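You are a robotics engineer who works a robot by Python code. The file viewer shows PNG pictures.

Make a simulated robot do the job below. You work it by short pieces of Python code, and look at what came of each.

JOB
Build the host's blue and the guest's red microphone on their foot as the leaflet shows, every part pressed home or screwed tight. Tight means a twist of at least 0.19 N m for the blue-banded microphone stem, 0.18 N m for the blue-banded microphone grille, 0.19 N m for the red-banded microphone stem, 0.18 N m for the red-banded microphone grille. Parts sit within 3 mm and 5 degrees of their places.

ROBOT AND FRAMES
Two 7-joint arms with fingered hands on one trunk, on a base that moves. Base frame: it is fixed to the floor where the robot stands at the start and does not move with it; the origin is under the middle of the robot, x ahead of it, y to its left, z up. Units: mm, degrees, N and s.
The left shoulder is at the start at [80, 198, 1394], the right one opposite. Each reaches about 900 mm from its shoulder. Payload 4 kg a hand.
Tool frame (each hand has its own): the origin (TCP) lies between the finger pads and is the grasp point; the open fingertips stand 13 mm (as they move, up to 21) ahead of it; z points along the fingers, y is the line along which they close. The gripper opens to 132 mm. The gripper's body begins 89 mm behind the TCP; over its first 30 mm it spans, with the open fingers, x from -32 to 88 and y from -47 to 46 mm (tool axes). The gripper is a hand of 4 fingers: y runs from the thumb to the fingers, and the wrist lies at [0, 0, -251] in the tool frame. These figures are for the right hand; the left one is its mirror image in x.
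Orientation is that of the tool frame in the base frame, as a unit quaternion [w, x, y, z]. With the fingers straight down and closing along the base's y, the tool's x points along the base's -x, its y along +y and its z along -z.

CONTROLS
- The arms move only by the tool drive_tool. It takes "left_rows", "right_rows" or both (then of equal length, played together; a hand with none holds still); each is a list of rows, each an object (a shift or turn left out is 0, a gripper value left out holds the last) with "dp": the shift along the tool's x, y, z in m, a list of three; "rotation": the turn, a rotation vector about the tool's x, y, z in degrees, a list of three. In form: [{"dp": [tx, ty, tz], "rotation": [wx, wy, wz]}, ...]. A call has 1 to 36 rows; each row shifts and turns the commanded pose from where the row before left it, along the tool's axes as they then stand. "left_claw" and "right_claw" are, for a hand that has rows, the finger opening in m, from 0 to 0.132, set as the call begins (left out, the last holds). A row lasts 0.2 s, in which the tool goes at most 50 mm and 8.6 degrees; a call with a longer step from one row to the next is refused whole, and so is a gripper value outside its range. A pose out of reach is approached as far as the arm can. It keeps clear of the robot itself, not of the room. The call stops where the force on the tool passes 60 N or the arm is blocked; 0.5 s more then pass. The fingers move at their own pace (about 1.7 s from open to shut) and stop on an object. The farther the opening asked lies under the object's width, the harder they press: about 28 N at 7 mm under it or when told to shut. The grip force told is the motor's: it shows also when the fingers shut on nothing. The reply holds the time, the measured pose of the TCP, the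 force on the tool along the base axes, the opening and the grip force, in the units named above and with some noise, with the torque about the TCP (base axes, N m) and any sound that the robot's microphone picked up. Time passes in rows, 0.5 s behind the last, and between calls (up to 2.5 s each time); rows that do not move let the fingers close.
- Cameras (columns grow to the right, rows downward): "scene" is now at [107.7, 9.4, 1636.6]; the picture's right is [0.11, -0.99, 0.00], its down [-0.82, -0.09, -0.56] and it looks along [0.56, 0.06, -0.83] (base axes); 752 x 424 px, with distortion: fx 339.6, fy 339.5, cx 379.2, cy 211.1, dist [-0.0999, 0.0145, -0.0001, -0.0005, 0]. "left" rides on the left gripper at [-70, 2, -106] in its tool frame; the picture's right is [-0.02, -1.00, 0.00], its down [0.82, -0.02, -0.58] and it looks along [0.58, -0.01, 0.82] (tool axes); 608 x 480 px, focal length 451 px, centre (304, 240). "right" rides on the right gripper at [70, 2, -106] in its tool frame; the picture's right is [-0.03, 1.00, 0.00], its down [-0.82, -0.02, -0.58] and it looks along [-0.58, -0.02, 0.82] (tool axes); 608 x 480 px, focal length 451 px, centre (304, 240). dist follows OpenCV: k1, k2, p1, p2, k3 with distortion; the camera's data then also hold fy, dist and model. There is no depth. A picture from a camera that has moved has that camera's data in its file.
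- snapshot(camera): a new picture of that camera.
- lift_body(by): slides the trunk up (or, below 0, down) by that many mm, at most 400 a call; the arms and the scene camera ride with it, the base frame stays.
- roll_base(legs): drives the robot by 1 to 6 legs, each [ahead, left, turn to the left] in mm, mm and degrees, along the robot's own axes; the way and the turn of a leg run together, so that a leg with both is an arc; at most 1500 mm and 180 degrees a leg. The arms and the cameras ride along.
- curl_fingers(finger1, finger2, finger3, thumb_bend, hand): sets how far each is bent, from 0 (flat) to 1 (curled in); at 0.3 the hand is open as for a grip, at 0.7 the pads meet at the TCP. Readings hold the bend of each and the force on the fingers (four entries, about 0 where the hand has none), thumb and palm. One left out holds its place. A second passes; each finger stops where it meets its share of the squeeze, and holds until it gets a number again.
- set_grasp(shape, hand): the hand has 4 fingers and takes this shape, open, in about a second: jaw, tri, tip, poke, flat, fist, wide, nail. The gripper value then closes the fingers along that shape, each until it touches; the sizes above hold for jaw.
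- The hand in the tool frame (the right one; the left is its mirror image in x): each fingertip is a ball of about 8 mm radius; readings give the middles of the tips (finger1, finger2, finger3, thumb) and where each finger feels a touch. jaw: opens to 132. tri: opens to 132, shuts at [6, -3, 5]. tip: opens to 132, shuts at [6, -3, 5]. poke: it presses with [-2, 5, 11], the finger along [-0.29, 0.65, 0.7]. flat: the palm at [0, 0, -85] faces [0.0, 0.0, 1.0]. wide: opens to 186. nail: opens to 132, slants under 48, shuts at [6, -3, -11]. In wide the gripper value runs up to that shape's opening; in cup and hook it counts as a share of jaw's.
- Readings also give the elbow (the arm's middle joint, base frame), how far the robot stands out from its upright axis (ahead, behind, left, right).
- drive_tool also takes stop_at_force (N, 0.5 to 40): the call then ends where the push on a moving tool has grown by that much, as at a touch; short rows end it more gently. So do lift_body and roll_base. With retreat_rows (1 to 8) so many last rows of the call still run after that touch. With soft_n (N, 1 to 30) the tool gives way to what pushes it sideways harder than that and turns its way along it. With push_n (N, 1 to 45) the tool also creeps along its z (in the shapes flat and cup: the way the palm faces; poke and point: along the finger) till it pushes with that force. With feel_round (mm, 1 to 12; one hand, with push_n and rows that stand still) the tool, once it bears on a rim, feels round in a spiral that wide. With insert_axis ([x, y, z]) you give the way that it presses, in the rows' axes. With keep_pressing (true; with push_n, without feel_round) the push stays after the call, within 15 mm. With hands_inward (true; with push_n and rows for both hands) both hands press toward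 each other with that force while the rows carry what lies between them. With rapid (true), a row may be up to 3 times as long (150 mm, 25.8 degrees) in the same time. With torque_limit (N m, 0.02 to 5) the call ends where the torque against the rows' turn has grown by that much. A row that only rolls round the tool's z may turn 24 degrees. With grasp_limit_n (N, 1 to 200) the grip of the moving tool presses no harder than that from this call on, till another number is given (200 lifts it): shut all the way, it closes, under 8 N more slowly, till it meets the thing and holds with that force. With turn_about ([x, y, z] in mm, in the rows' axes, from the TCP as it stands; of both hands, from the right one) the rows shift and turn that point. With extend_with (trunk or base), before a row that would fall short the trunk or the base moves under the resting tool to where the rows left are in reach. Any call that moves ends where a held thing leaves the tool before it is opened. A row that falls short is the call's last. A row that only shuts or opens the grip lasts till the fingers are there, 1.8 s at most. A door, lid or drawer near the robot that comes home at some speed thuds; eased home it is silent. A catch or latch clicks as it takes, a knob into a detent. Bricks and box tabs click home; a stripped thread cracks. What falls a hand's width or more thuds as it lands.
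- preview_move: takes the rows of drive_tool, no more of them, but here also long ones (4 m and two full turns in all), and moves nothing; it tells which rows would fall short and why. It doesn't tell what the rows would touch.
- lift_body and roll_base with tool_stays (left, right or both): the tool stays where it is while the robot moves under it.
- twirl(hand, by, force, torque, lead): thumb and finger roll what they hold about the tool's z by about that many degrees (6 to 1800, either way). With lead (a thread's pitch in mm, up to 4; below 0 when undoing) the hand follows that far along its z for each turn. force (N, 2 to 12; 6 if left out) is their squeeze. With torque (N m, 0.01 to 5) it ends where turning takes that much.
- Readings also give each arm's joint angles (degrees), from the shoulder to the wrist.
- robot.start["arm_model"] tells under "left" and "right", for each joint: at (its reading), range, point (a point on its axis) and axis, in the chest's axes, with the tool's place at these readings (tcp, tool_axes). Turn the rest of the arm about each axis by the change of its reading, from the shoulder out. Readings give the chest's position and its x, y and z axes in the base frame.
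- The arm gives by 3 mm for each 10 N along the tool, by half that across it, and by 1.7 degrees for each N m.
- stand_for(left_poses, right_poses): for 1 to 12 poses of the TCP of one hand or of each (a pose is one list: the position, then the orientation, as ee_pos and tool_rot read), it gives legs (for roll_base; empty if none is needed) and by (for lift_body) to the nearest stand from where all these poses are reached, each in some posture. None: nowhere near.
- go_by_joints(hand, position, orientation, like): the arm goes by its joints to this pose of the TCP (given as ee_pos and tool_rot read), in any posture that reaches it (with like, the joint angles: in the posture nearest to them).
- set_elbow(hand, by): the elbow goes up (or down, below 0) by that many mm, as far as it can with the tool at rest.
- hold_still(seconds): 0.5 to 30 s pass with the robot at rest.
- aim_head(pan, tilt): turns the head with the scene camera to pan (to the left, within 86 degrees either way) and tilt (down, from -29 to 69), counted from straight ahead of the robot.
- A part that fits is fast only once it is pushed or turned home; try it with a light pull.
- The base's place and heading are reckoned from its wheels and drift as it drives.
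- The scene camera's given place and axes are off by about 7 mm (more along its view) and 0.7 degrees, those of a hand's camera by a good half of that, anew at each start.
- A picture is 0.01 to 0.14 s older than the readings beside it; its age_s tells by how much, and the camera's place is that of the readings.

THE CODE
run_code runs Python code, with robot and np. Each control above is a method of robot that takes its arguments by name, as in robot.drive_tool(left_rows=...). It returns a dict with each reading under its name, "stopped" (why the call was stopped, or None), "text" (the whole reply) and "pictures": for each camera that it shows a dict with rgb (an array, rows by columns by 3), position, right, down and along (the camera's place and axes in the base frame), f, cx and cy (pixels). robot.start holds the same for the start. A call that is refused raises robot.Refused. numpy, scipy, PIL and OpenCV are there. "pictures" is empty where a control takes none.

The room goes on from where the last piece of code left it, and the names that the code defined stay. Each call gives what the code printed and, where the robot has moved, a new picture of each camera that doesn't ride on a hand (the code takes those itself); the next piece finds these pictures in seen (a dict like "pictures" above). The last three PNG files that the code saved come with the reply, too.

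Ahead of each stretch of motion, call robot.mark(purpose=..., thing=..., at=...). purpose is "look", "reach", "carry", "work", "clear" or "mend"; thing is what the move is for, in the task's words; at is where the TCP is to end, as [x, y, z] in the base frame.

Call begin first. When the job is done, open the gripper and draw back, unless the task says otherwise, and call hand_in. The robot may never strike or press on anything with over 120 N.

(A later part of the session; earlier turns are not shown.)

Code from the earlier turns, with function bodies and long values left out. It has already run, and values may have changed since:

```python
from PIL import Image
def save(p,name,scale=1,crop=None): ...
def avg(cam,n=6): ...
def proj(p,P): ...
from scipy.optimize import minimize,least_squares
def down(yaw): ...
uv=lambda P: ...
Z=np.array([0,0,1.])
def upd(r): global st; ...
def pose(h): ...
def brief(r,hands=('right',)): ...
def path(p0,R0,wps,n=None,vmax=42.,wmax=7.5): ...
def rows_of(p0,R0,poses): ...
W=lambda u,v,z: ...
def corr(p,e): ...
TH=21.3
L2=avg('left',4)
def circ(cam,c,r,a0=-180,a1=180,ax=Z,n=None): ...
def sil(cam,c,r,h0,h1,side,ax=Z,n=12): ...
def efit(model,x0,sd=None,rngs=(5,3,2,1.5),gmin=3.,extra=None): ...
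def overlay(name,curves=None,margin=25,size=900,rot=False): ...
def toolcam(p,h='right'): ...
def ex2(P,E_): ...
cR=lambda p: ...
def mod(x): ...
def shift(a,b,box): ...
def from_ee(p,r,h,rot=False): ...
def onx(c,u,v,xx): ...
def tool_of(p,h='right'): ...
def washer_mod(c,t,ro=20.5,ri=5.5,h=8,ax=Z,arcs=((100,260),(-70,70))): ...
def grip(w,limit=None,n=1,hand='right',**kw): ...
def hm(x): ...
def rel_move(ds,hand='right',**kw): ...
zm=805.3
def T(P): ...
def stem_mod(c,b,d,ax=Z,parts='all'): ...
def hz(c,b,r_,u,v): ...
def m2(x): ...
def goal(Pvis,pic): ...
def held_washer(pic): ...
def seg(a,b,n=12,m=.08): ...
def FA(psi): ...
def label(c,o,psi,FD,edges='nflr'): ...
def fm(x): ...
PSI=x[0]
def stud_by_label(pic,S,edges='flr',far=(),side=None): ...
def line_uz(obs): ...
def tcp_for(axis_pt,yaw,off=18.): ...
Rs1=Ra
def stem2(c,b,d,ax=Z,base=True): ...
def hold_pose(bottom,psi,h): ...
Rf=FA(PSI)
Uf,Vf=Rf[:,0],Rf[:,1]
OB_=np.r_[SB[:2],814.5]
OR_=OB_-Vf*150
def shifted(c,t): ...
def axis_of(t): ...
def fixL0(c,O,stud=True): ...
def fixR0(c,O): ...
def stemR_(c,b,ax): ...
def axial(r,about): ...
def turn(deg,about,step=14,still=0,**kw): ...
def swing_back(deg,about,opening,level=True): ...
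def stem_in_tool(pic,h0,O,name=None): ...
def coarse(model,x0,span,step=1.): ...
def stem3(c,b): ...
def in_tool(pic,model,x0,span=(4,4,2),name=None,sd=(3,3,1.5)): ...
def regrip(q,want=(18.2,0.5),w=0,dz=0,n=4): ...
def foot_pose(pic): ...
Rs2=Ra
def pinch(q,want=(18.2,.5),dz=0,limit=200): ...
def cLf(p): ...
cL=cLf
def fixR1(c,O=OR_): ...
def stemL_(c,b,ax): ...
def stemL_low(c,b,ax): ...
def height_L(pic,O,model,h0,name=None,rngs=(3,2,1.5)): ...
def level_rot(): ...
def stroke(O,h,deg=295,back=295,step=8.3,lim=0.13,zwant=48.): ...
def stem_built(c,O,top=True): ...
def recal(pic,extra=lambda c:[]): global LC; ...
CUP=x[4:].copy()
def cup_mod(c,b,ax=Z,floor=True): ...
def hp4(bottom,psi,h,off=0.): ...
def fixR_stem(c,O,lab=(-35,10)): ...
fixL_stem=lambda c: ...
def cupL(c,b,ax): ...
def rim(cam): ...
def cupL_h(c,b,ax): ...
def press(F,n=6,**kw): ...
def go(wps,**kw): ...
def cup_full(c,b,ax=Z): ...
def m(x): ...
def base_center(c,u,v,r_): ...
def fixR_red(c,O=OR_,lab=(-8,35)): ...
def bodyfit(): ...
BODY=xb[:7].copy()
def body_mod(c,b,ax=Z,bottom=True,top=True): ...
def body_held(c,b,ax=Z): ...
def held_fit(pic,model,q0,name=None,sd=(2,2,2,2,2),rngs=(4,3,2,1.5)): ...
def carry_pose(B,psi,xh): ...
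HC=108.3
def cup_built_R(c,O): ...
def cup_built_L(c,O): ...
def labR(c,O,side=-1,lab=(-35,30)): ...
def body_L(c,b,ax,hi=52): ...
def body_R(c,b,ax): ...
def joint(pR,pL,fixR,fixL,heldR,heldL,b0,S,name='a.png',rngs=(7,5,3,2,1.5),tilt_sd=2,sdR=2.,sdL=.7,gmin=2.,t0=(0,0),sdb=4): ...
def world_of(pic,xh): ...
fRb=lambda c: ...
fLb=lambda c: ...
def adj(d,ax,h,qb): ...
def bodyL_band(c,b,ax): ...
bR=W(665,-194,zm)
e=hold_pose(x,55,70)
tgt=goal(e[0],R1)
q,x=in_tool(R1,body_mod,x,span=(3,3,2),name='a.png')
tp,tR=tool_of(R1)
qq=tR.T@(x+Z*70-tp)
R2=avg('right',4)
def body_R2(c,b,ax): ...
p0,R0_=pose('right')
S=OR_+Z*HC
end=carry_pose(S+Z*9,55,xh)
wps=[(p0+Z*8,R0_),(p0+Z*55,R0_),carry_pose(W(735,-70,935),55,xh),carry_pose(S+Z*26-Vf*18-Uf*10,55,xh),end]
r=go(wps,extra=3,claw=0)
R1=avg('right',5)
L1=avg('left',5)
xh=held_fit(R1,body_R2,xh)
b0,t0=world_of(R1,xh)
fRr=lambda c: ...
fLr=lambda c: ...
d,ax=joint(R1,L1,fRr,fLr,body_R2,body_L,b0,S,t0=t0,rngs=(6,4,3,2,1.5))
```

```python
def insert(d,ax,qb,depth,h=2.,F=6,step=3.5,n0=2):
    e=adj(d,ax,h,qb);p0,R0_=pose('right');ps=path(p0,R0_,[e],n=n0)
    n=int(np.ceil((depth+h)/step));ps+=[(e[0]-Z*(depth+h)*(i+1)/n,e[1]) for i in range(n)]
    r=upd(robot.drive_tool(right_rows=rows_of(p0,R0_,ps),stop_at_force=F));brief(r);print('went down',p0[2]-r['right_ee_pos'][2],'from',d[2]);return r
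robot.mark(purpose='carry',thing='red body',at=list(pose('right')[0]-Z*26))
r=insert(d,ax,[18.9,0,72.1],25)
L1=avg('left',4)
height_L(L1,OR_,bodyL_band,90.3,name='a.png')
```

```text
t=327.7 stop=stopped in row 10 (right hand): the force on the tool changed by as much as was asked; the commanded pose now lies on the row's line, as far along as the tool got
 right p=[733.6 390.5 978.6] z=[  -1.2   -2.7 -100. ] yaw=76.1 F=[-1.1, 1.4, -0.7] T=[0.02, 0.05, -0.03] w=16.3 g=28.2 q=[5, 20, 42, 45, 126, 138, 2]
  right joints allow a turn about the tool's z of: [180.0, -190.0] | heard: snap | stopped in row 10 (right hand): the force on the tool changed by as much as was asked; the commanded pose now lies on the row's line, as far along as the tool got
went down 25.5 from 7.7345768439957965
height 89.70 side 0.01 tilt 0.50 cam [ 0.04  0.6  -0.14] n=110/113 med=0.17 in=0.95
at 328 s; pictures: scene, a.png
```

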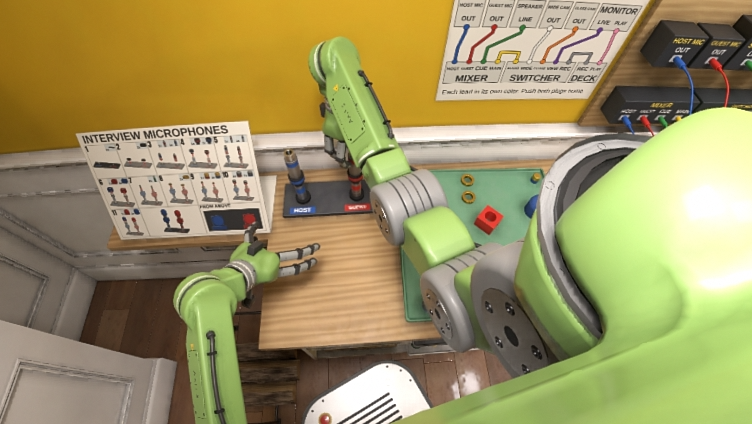

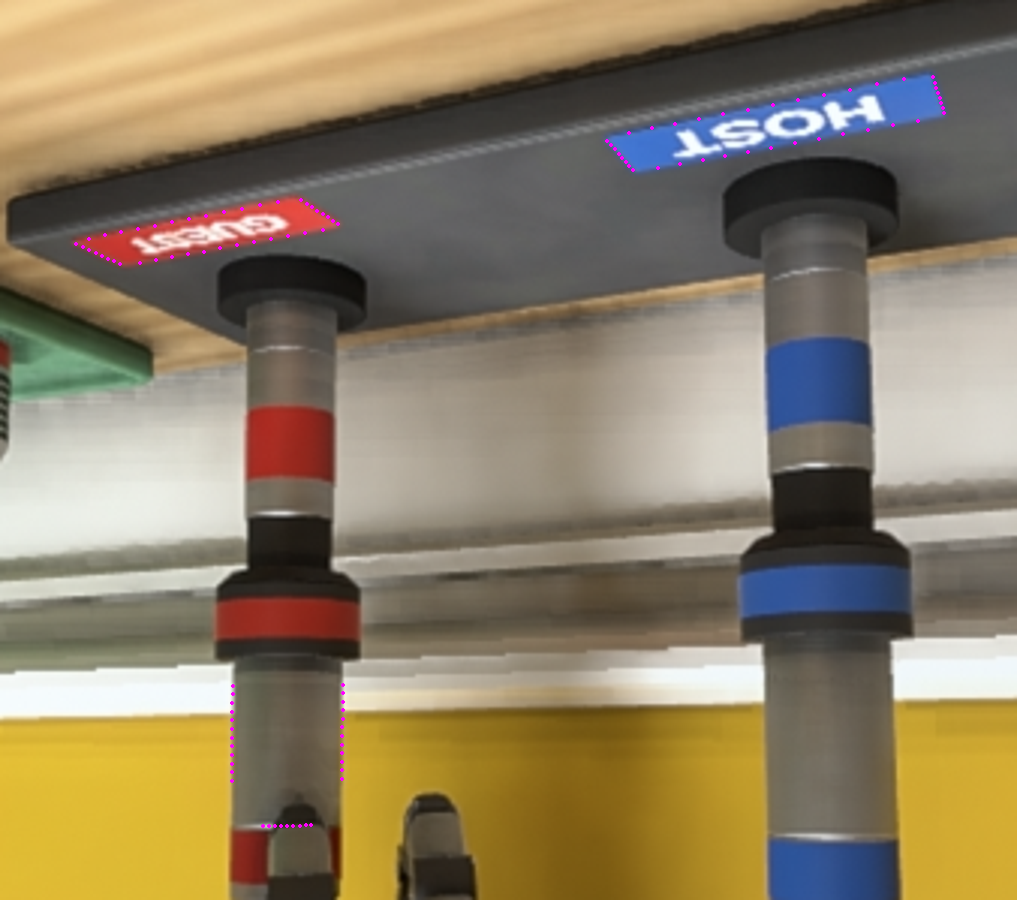

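```python
robot.mark(purpose='work',thing='red body',at=list(pose('right')[0]))
r=press(11,n=4,soft_n=2)
L1=avg('left',4)
height_L(L1,OR_,bodyL_band,90.)
pics={k:v for k,v in globals().items() if isinstance(v,dict) and 'rgb' in v}
for k,v in pics.items(): print(k,v['rgb'].shape[1],np.round(uv(np.array(v['position']))),np.round(uv(np.array(v['along'])),2))
```

```text
t=328.6 stop=None
 right p=[734.1 391.3 976.2] z=[  -0.8   -2.9 -100. ] yaw=76.2 F=[-2.3, 0.6, 10.3] T=[-0.18, 0.11, -0.06] w=16.3 g=27.8 q=[5, 21, 41, 45, 127, 138, 2]
  right joints allow a turn about the tool's z of: [180.0, -190.0]
  mean [-1.6, 0.84, 6.73]
height 88.61 side 0.31 tilt 0.49 cam [-0.61  0.21  0.16] n=109/113 med=0.16 in=0.97
s0 752 [ 104.  -30. 1637.] [ 0.54 -0.14 -0.83]
L 608 [ 568.  144. 1113.] [-0.54  0.2  -0.82]
R 608 [ 273. -168. 1152.] [ 0.53 -0.22 -0.82]
R0 608 [ 773.   25. 1025.] [ 0.34  0.47 -0.82]
L0 608 [504. 300. 949.] [ 0.91 -0.4  -0.1 ]
L1 608 [503. 300. 949.] [ 0.91 -0.4  -0.1 ]
s1 752 [ 104.  -29. 1634.] [ 0.54 -0.15 -0.83]
R1 608 [ 787.   43. 1113.] [ 0.34  0.45 -0.82]
s1c 752 [ 109.  -34. 1626.] [ 0.56 -0.16 -0.82]
R1c 608 [ 274. -168. 1152.] [ 0.53 -0.23 -0.82]
R2 608 [ 635. -232.  987.] [ 0.35  0.46 -0.82]
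s2 752 [ 271.  126. 1634.] [ 0.48  0.29 -0.83]
L2 608 [ 392.  491. 1110.] [ 0.92  0.08 -0.39]
R2n 608 [ 488.  152. 1153.] [ 0.53  0.23 -0.82]
s3 752 [ 277.   80. 1628.] [ 0.5  -0.04 -0.87]
R3 608 [ 620.   12. 1136.] [ 0.58 -0.01 -0.81]
L3 608 [ 503.  300. 1069.] [ 0.91 -0.4  -0.1 ]
s4 752 [ 277.   79. 1628.] [ 0.5  -0.04 -0.87]
R3j 608 [ 620.   12. 1137.] [ 0.58 -0.01 -0.81]
R4 608 [ 716. -150. 1137.] [ 0.58 -0.01 -0.82]
L4 608 [ 505.  299. 1069.] [ 0.91 -0.4  -0.1 ]
R5 608 [ 716. -149. 1017.] [ 0.58 -0.01 -0.82]
L5 608 [505. 299. 950.] [ 0.91 -0.4  -0.1 ]
R5b 608 [ 716. -149. 1017.] [ 0.58 -0.01 -0.82]
L5b 608 [505. 299. 950.] [ 0.91 -0.4  -0.1 ]
tc 608 [  63.  -25. -104.] [-0.55  0.19  0.81]
R6 608 [ 726. -160.  943.] [ 0.57 -0.01 -0.82]
R7 608 [ 729. -161.  927.] [ 0.57 -0.01 -0.82]
Ra 608 [ 774.   24. 1047.] [ 0.35  0.47 -0.81]
La 608 [504. 300. 949.] [ 0.91 -0.4  -0.1 ]
cl 608 [500. 300. 945.] [ 0.91 -0.41 -0.1 ]
Rb_ 608 [ 650. -177.  946.] [ 0.16  0.55 -0.82]
Rc_ 608 [ 461. -278.  940.] [ 0.36 -0.45 -0.82]
Rd 608 [ 462. -277.  927.] [ 0.36 -0.45 -0.81]
cA 608 [750. 229. 934.] [ 0.58 -0.02 -0.81]
c3 608 [ 623.   10. 1134.] [ 0.58 -0.02 -0.81]
c2 608 [  63.  -25. -104.] [-0.55  0.19  0.81]
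cl5 608 [502. 299. 945.] [ 0.91 -0.41 -0.1 ]
c4 608 [ 718. -151. 1135.] [ 0.58 -0.02 -0.81]
c5 608 [ 718. -151. 1014.] [ 0.58 -0.02 -0.81]
l5 608 [502. 299. 945.] [ 0.91 -0.41 -0.1 ]
l3 608 [ 500.  300. 1064.] [ 0.91 -0.41 -0.1 ]
Lw 608 [506. 300. 949.] [ 0.91 -0.4  -0.1 ]
Rs1 608 [ 546. -384. 1018.] [ 0.3   0.49 -0.82]
Lref1 608 [505. 298. 949.] [ 0.91 -0.4  -0.1 ]
Rs2 608 [ 562. -432. 1020.] [ 0.56  0.13 -0.82]
c0 608 [501. 298. 944.] [ 0.91 -0.41 -0.1 ]
LC 608 [500. 300. 948.] [ 0.91 -0.4  -0.11]
Lref2 608 [505. 298. 949.] [ 0.91 -0.4  -0.1 ]
cs 608 [ 548. -383. 1015.] [ 0.31  0.49 -0.82]
Lref3 608 [505. 299. 950.] [ 0.91 -0.4  -0.1 ]
Rcup 608 [ 503. -250. 1007.] [ 0.4   0.42 -0.81]
S0 752 [ 278.   79. 1616.] [ 0.5  -0.04 -0.87]
Rrings 608 [ 637. -238. 1045.] [ 0.34  0.47 -0.81]
at 329 s; pictures: scene
```

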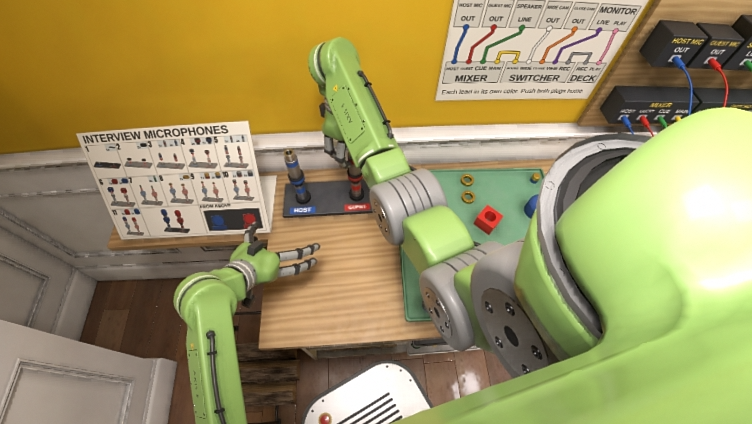

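```python
Image.fromarray(L2['rgb']).rotate(180).resize((1824,1440),Image.LANCZOS).save('a.png')
save(Rs1,'b.png',1.6);save(Rs2,'c.png',1.6)
```

```text
at 329 s; pictures: a.png, b.png, c.png
```

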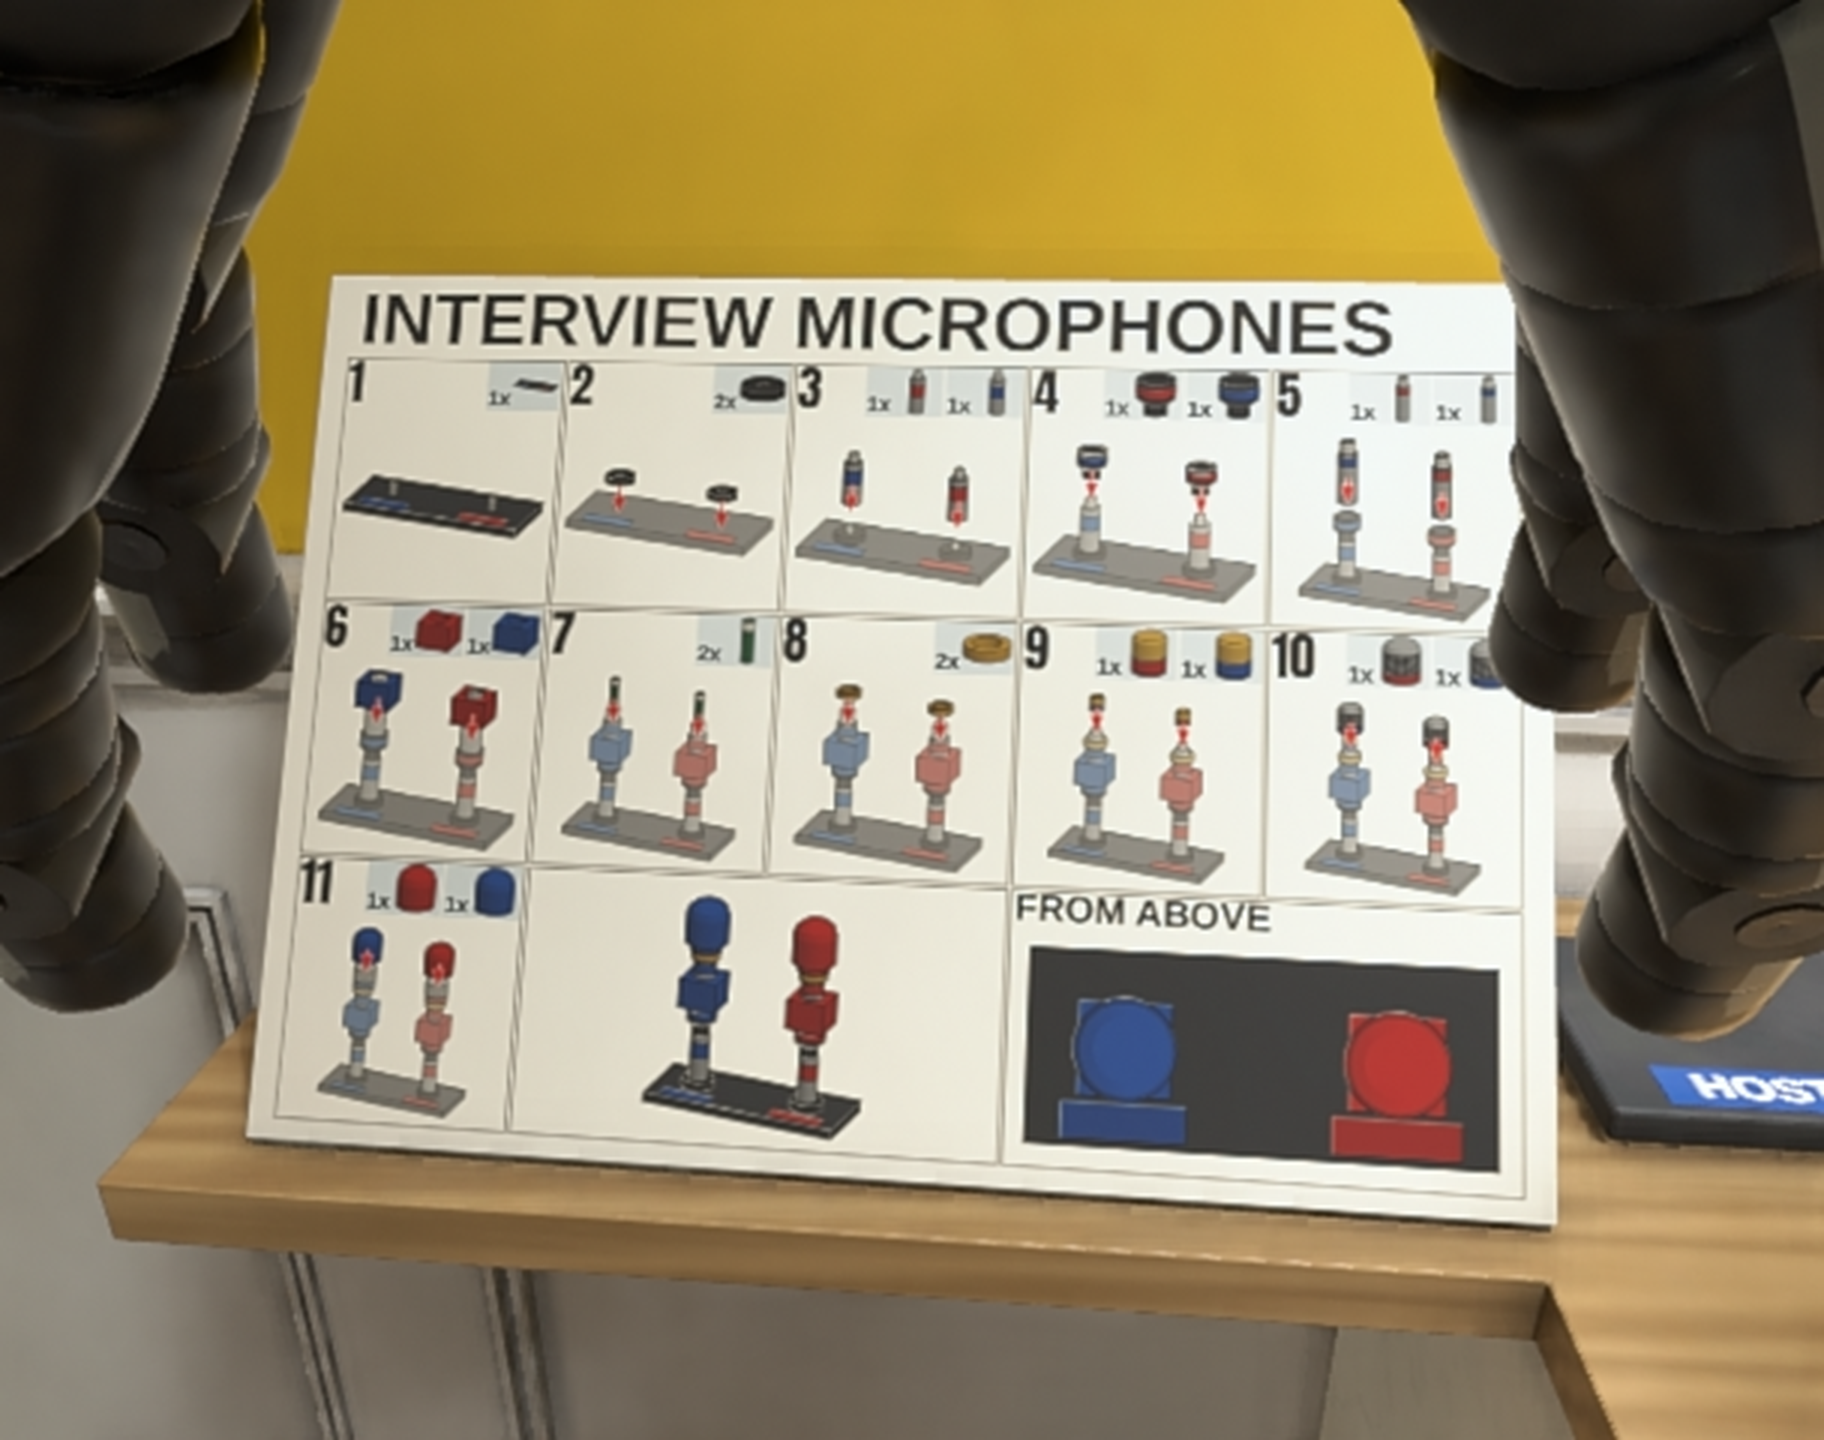

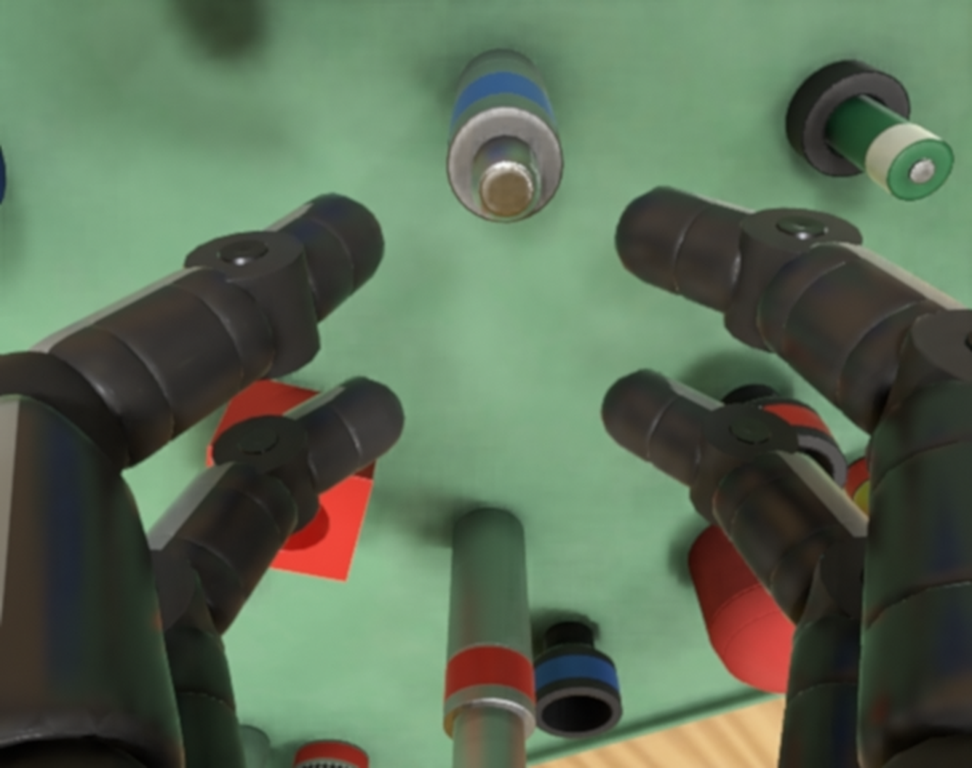

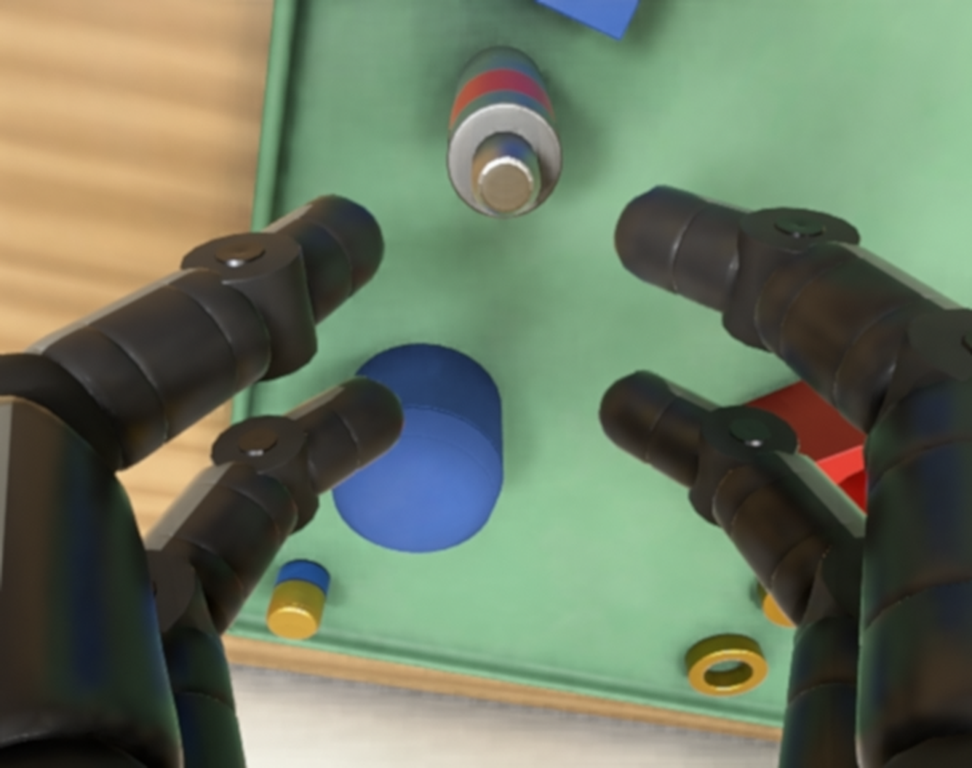

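```python
robot.mark(purpose='clear',thing='red body',at=list(pose('right')[0]+Z*58))
r=rel_move([Z*2.5]*2+[Z*0]*2,claw=46)
p0,R0_=pose('right')
cB=W(558,-420,zm)
e=hp4(cB,83,90)
robot.mark(purpose='reach',thing='blue cube',at=list(e[0]))
go([(p0+Z*30,R0_),(p0+Z*58,down(TH+55)),(W(770,-20,1038),down(TH+58)),(W(630,-300,960),down(TH+75)),e],extra=2,claw=72)
R1=avg('right',4);save(R1,'b.png',1.5)
L1=avg('left',5)
def body_built_L(c,b,ax=Z):
    ro,rn,rb,H,hs,b0,b1=BODY
    return [(c,circ(c,b+ax*b0,ro,-55,55,ax=ax)),(c,circ(c,b+ax*b1,ro,-55,55,ax=ax)),(c,circ(c,b+ax*H,rn,-55,55,ax=ax))]+[(c,sil(c,b,ro,26,78,s,ax=ax)) for s in(1,-1)]+[(c,sil(c,b,rn,86,100,s,ax=ax)) for s in(1,-1)]
height_L(L1,OB_,body_built_L,90.);height_L(L1,OR_,body_built_L,90.,name='a.png');Lref4=L1
```

```text
t=329.9 stop=None
 right p=[734.6 390.4 976.5] z=[  -0.9   -2.7 -100. ] yaw=76.2 F=[0.4, -0.1, 0.4] T=[0.0, -0.02, -0.01] w=49.6 g=0.0 q=[5, 20, 42, 45, 127, 138, 2]
  right joints allow a turn about the tool's z of: [180.0, -190.0]
t=335.2 stop=None
 right p=[ 671.2 -187.9  895.9] z=[  -0.8   -0.4 -100. ] yaw=104.4 F=[0.0, -0.6, 0.2] T=[-0.02, -0.03, 0.02] w=71.3 g=0.0 q=[82, -18, 72, 43, 139, 120, -91]
  right joints allow a turn about the tool's z of: [280.0, -90.0]
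height 90.73 side 0.27 tilt 0.05 cam [ 0.41 -0.31 -0.03] n=168/173 med=0.23 in=0.82
height 90.65 side 0.58 tilt 0.04 cam [ 0.44 -0.31 -0.05] n=168/173 med=0.21 in=0.92
at 335 s; pictures: scene, b.png, a.png
```

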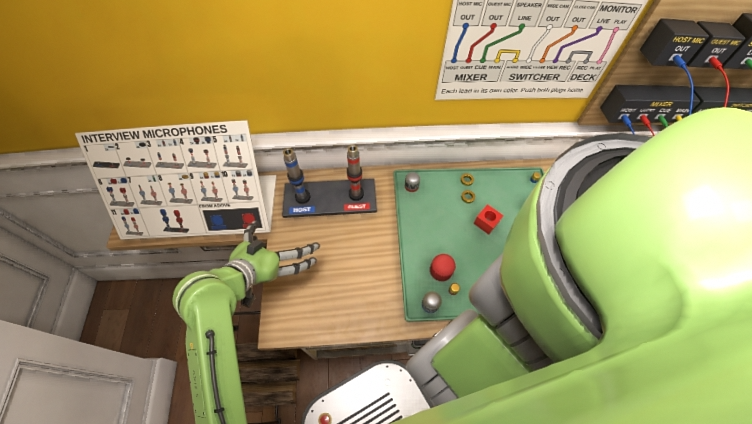

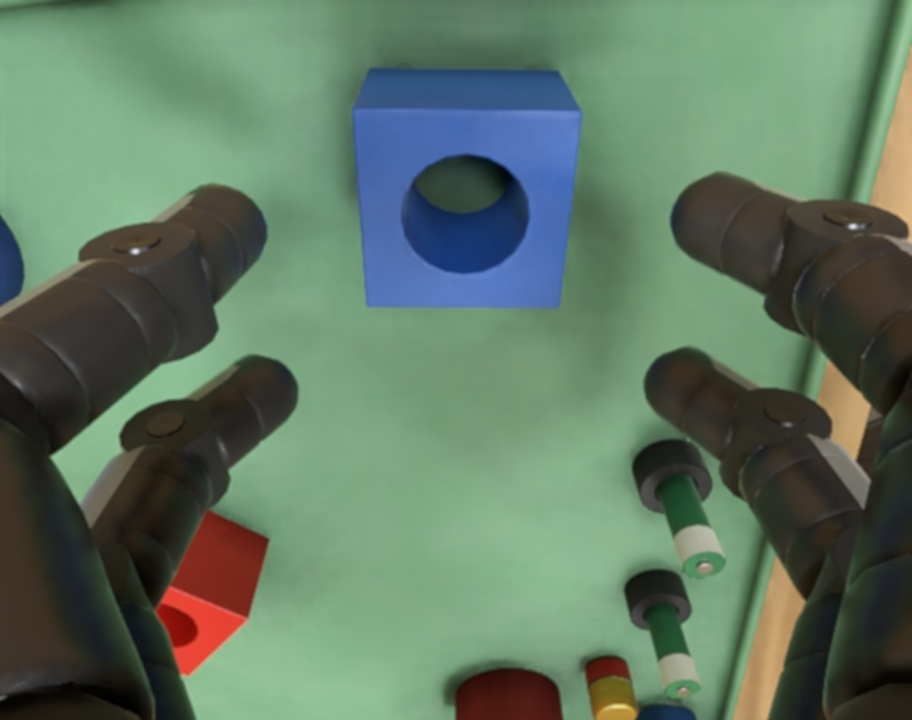

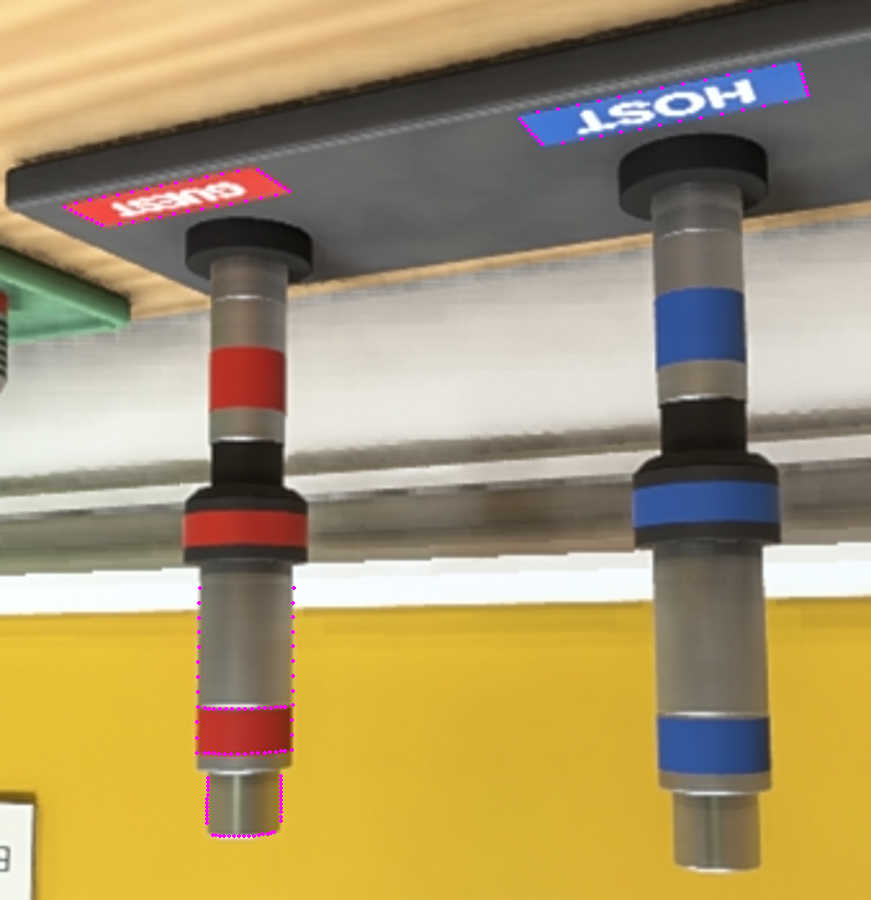

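```python
Rbat=R1
def cube_pts(b,yaw,a,H,ax=Z):
    e1=np.array([np.cos(np.radians(yaw)),np.sin(np.radians(yaw)),0]);e1=e1-ax*(e1@ax);e1/=np.linalg.norm(e1);e2=np.cross(ax,e1)
    return lambda i,j,k:np.array(b)+e1*i*a/2+e2*j*a/2+ax*H*k
c=cR(R1)
px=np.array([(355,109),(581,112),(559,307),(367,306),(370,69),(558,72)])/1.5
idx=[(-1,-1,1),(-1,1,1),(1,1,1),(1,-1,1),(-1,-1,0),(-1,1,0)]
def res(x):
    P=cube_pts([x[0],x[1],zm],x[2],x[3],x[4]);return (proj(c,np.array([P(*i) for i in idx]))-px).ravel()
s=least_squares(res,[cB[0],cB[1],104,51,40]);print(s.x,s.fun)
def cube_R(c,b,yaw,ax=Z,D=None,sides=True):
    a,H,r=D if D is not None else CUBE;P=cube_pts(b,yaw,a,H,ax)
    o=[(c,seg(P(-1,-1,1),P(-1,1,1))),(c,seg(P(1,-1,1),P(1,1,1))),(c,seg(P(-1,-1,0),P(-1,1,0))),(c,circ(c,b+ax*H,r,ax=ax,n=30)),(c,circ(c,b,r,135,225,ax=ax))]
    if sides: o+=[(c,seg(P(-1,j,1),P(1,j,1))) for j in(1,-1)]+[(c,seg(P(-1,j,0),P(-1,j,1),6)) for j in(1,-1)]
    return o
xc=efit(lambda x:cube_R(c,np.array([x[0],x[1],x[6]]),x[2],D=x[3:6]),np.r_[s.x,15.5,zm],sd=[3,3,3,3,3,2,.5],rngs=(4,3,2,1.5),gmin=2);print(xc,efit.q);overlay('a.png')
```

```text
[ 670.78 -187.81  101.93   51.19   39.05] [-0.9   0.17  0.07  0.07 -0.58  0.16  0.56 -0.33  0.47  0.11  0.56 -0.23]
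[ 670.76 -187.78  102.     51.77   39.17   15.67  805.31] n=114/114 med=0.17 in=0.95
at 335 s; pictures: a.png
```

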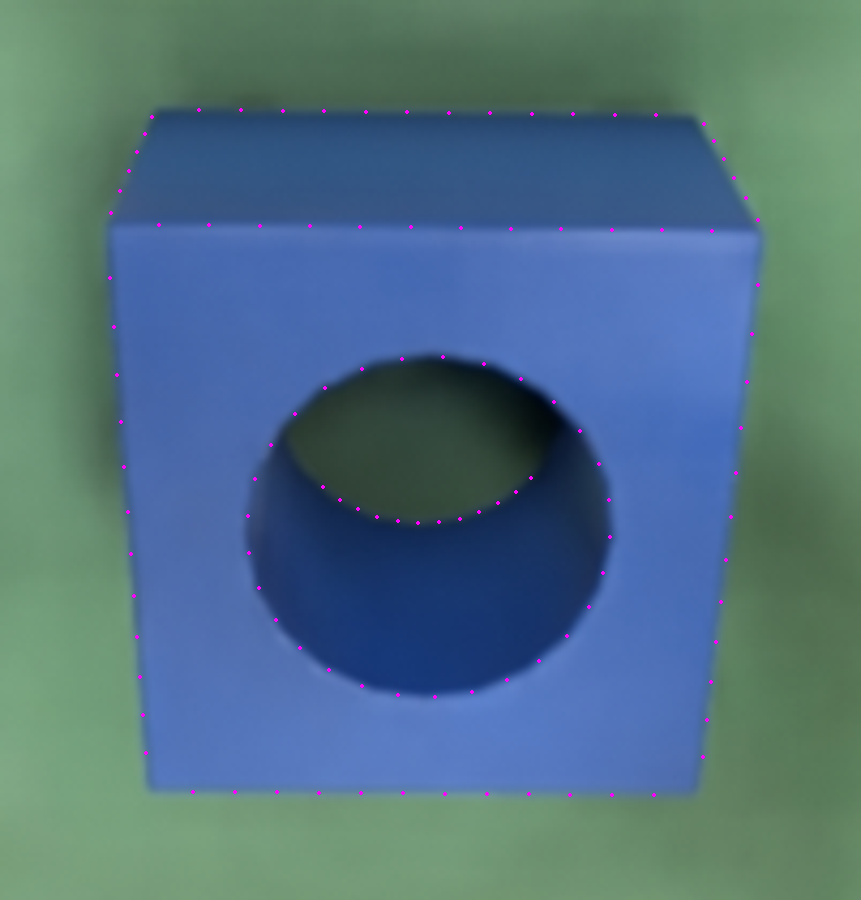

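```python
CUBE=list(xc[3:6])
def yaw_of(Rm): return np.degrees(np.arctan2(-Rm[1,0],-Rm[0,0]))
def cube_grab(pic,b,yaw,name):
    tp,tR=tool_of(pic);dy=yaw_of(pose('right')[1])-yaw_of(tR);Rm=down(yaw+dy)
    tgt=goal(b+Z*27,pic);robot.mark(purpose='reach',thing=name,at=list(tgt))
    go([(tgt+Z*38,Rm),(tgt,Rm)],vmax=24,extra=2)
    R1=avg('right',4);c=cR(R1)
    f=lambda x:cube_R(c,x[:3],x[3],sides=False)+[(c,seg(*[cube_pts(x[:3],x[3],*CUBE[:2])(i,j,1) for i in(-1,1)])) for j in(1,-1)]
    x=coarse(f,np.r_[b,yaw],(3,3,2));x=efit(f,x,sd=[3,3,1.5,3],rngs=(3,2,1.5),gmin=2);tp,tR=tool_of(R1);q=tR.T@(x[:3]+Z*22-tp);print('in tool',q,'yaw in tool',x[3]-yaw_of(tR),efit.q);overlay('a.png',size=600)
    return q
q=cube_grab(R1,np.array([xc[0],xc[1],zm]),xc[2],'blue cube')
r=pinch(q,want=(0,.3))
R2=avg('right',4);save(R2,'b.png',1.5)
```

```text
t=336.5 stop=None
 right p=[ 670.4 -187.3  831.4] z=[   0.3    0.3 -100. ] yaw=101.9 F=[0.5, -0.2, 0.0] T=[0.01, -0.02, -0.01] w=71.3 g=0.0 q=[82, -14, 60, 43, 146, 108, -82]
  right joints allow a turn about the tool's z of: [260.0, -90.0]
in tool [0.01 0.73 4.71] yaw in tool -0.0018228581193540094 n=102/102 med=0.17 in=0.91
t=339.3 stop=None
 right p=[ 671.4 -186.9  832.3] z=[   0.3    0.3 -100. ] yaw=101.9 F=[-0.8, 0.6, 0.0] T=[-0.01, -0.01, 0.0] w=46.2 g=27.9 q=[82, -14, 60, 43, 146, 108, -82]
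  right joints allow a turn about the tool's z of: [260.0, -90.0]
  ff [25.4, 25.3, 24.1, 0.0, 26.9, 0.1] [[17.3, 31.8, 5.0], [-18.4, 31.1, 4.6], [-17.3, -29.6, 4.6], [19.1, -29.6, 3.8]]
at 339 s; pictures: scene, a.png, b.png
```

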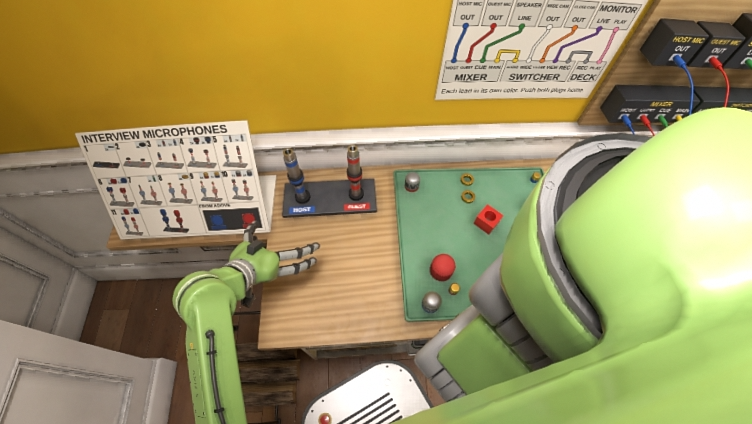

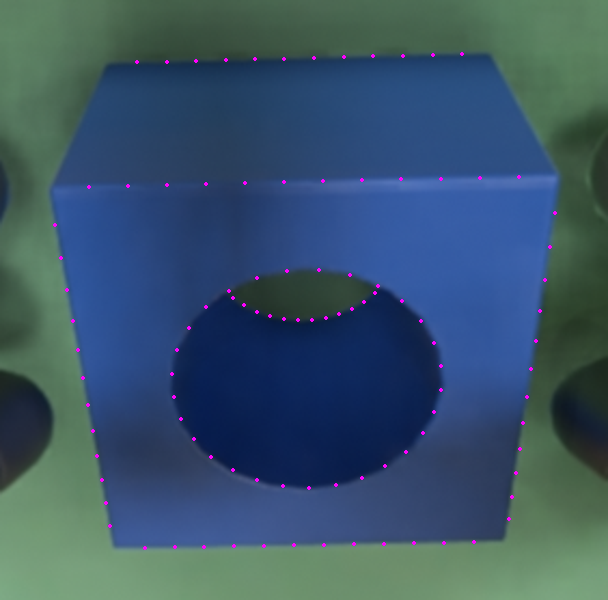

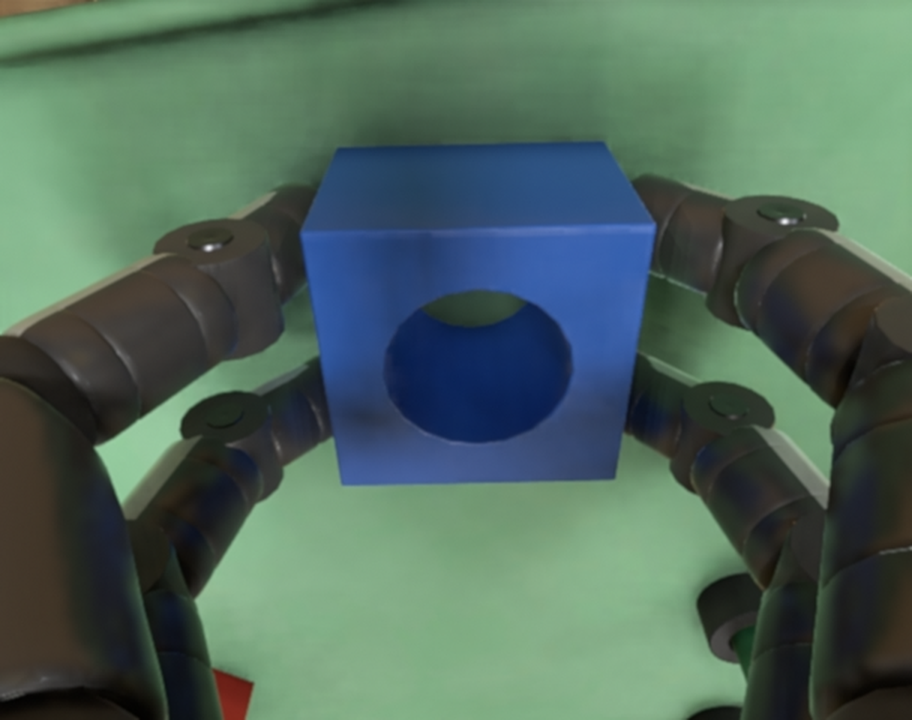

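```python
HB=90.6;HT=HB+BODY[3]
def cube_held(pic,x0,name=None):
    c=cR(pic);tp,tR=tool_of(pic);y0=yaw_of(tR)
    def ax_(x):
        a=tR@np.array([np.tan(np.radians(x[3])),np.tan(np.radians(x[4])),-1.]);return a/np.linalg.norm(a)
    x=efit(lambda x:cube_R(c,tp+tR@x[:3],y0+x[5],ax_(x)),x0,sd=[2,2,2,1,1,2],rngs=(6,4,3,2,1.5),gmin=2);print('cube in tool',x,efit.q)
    if name: overlay(name,size=600)
    return x
xh=cube_held(R2,[0,.8,26.7,0,0,0])
p0,R0_=pose('right');ps=90+PSI-TH-xh[5]
xq=np.r_[xh[:3],0,0]
S=OB_+Z*HT
end=carry_pose(S+Z*10,ps,xq)
robot.mark(purpose='carry',thing='blue cube',at=list(end[0]))
wps=[(p0+Z*25,R0_),carry_pose(W(600,-340,905),83,xq),carry_pose(W(700,-60,1005),86,xq),carry_pose(W(760,140,1035),ps,xq),carry_pose(S+Z*26-Vf*8-Uf*8,ps,xq),end]
r=go(wps,extra=3)
R1=avg('right',5);L1=avg('left',5);save(R1,'b.png',1.5);Image.fromarray(L1['rgb']).rotate(180).resize((1216,960),Image.LANCZOS).save('a.png')
xh=cube_held(R1,xh)
```

```text
cube in tool [-0.7   0.87 25.87  0.61  0.77 -0.48] n=114/114 med=0.18 in=0.93
t=344.7 stop=None
 right p=[ 676.2  510.7 1041.1] z=[  -0.1   -0.2 -100. ] yaw=111.0 F=[-0.6, 1.0, -0.1] T=[0.0, -0.01, 0.01] w=46.0 g=28.1 q=[-7, 34, 43, 30, 129, 136, -18]
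  right joints allow a turn about the tool's z of: [210.0, -160.0]
cube in tool [-0.7   0.62 26.24  0.89  0.55 -0.34] n=111/114 med=0.33 in=0.64
at 345 s; pictures: scene, b.png, a.png
```

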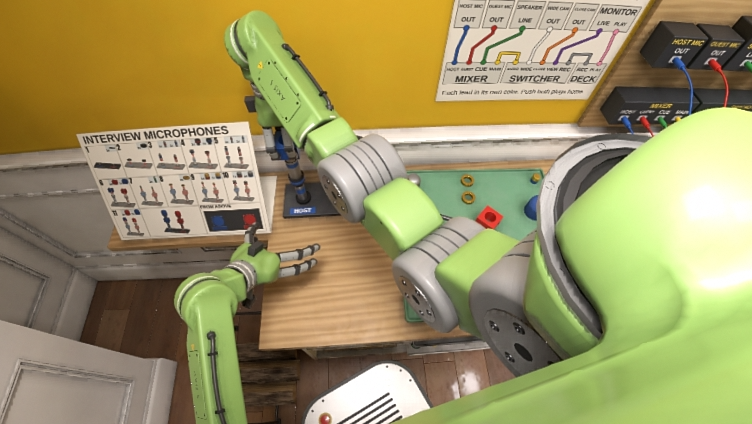

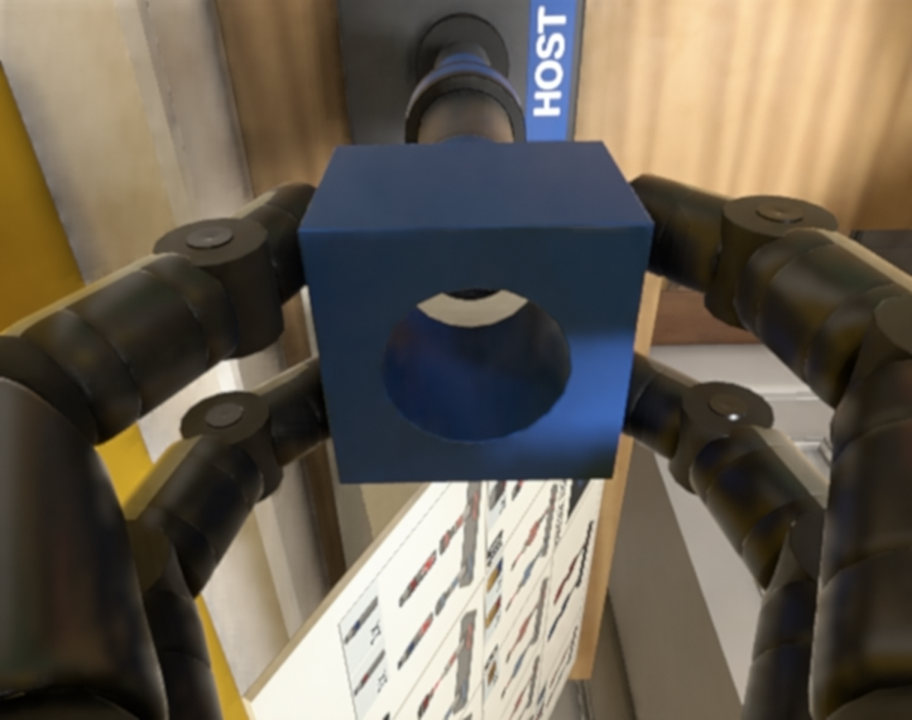

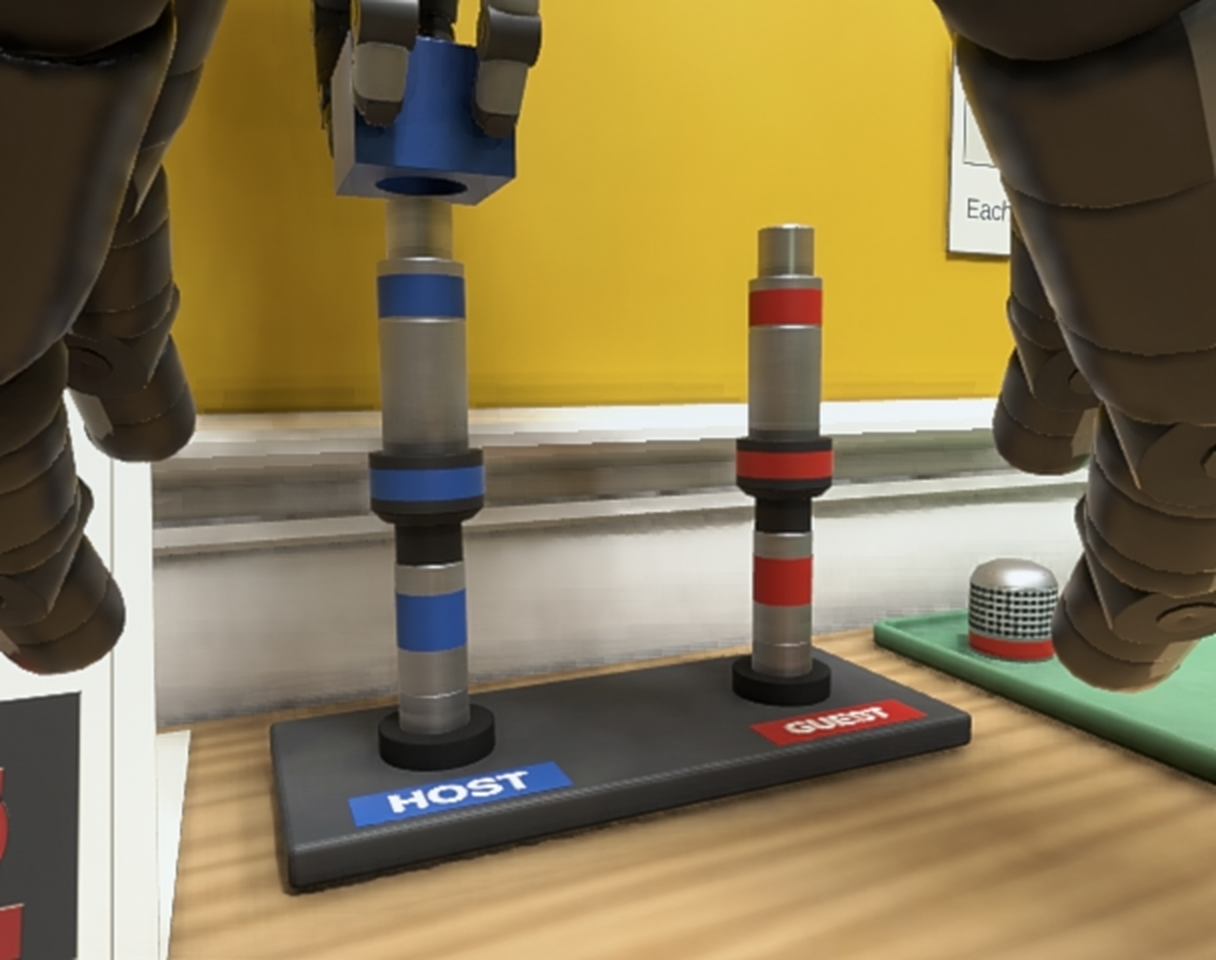

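```python
def body_fix_L(c,O,top=100):
    ro,rn,rb,H,hs,b0,b1=BODY;b=O+Z*HB
    o=[(c,circ(c,b+Z*(b1),ro,-55,55))]+[(c,sil(c,b,ro,24,78,s,n=20)) for s in(1,-1)]
    if top>88: o+=[(c,sil(c,b,rn,86,top,s)) for s in(1,-1)]
    return o
def cube_L(c,b,yaw,ax=Z,red=False):
    a,H,r=CUBE;P=cube_pts(b,yaw-90,a,H,ax)  # i along u, j along v
    o=[(c,seg(P(-1,-1,0),P(-1,1,0))),(c,seg(P(-1,1,0),P(1,1,0))),(c,seg(P(-1,-1,0),P(-1,-1,.45),6)),(c,seg(P(-1,1,0),P(-1,1,.45),6)),(c,seg(P(1,1,0),P(1,1,.45),6)),(c,circ(c,b,r,-80,80,ax=ax))]
    return o
def cube_joint(pR,pL,O,xh,fixR,rngs=(5,3,2,1.5),name='a.png',top=100):
    c1,c2=cR(pR),cL(pL);b0,t0=world_of(pR,xh);y0=yaw_of(tool_of(pR)[1])+xh[5]
    def m(x):
        a=corr(c1,np.r_[x[:3],x[12:15]]) if False else shifted(c1,x[:3]);b=shifted(c2,x[3:6]);ax=axis_of(x[9:11])
        return fixR(a)+fixL0(b,O,False)+stem_built(b,O)+cup_built_L(b,O)+body_fix_L(b,O,top)+cube_R(a,x[6:9],x[11],ax)+cube_L(b,x[6:9],x[11],ax)
    x=efit(m,np.r_[np.zeros(6),b0,t0,y0],sd=[2]*3+[.7]*3+[4]*3+[1,1,1],rngs=rngs,gmin=2)
    d=x[6:9]-O-Z*HT;print('camR',x[:3],'camL',x[3:6],'| rel (u,v,z):',Rf.T@d,'tilt',x[9:11],'yaw rel foot',x[11]-90-PSI,efit.q);overlay(name,size=800)
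    return d,axis_of(x[9:11]),x[11]-90-PSI
def fixR_cube(O,lab):
    ro,rn,rb,H,hs,b0,b1=BODY;b=O+Z*HB;P=lambda a,b_,z=.1:O+Rf@[a,b_,z]
    return lambda c:cup_built_R(c,O)[:3]+[(c,circ(c,O+Z*HC,CUP[0],55,95)),(c,circ(c,O+Z*HC,CUP[0],-95,-55)),(c,seg(P(-30,lab[0]),P(-30,lab[1]))),(c,seg(P(-50,lab[0]),P(-50,lab[1]))),(c,circ(c,b+Z*H,rb,150,210))]
d,ax,dy=cube_joint(R1,L1,OB_,xh,fixR_cube(OB_,(-30,30)))
```

```text
camR [-0.05 -1.46 -1.07] camL [ 0.44  0.4  -0.29] | rel (u,v,z): [-0.6  -1.3   6.06] tilt [-0.44 -0.63] yaw rel foot 0.20700622642864985 n=536/558 med=0.25 in=0.79
at 345 s; pictures: a.png
```

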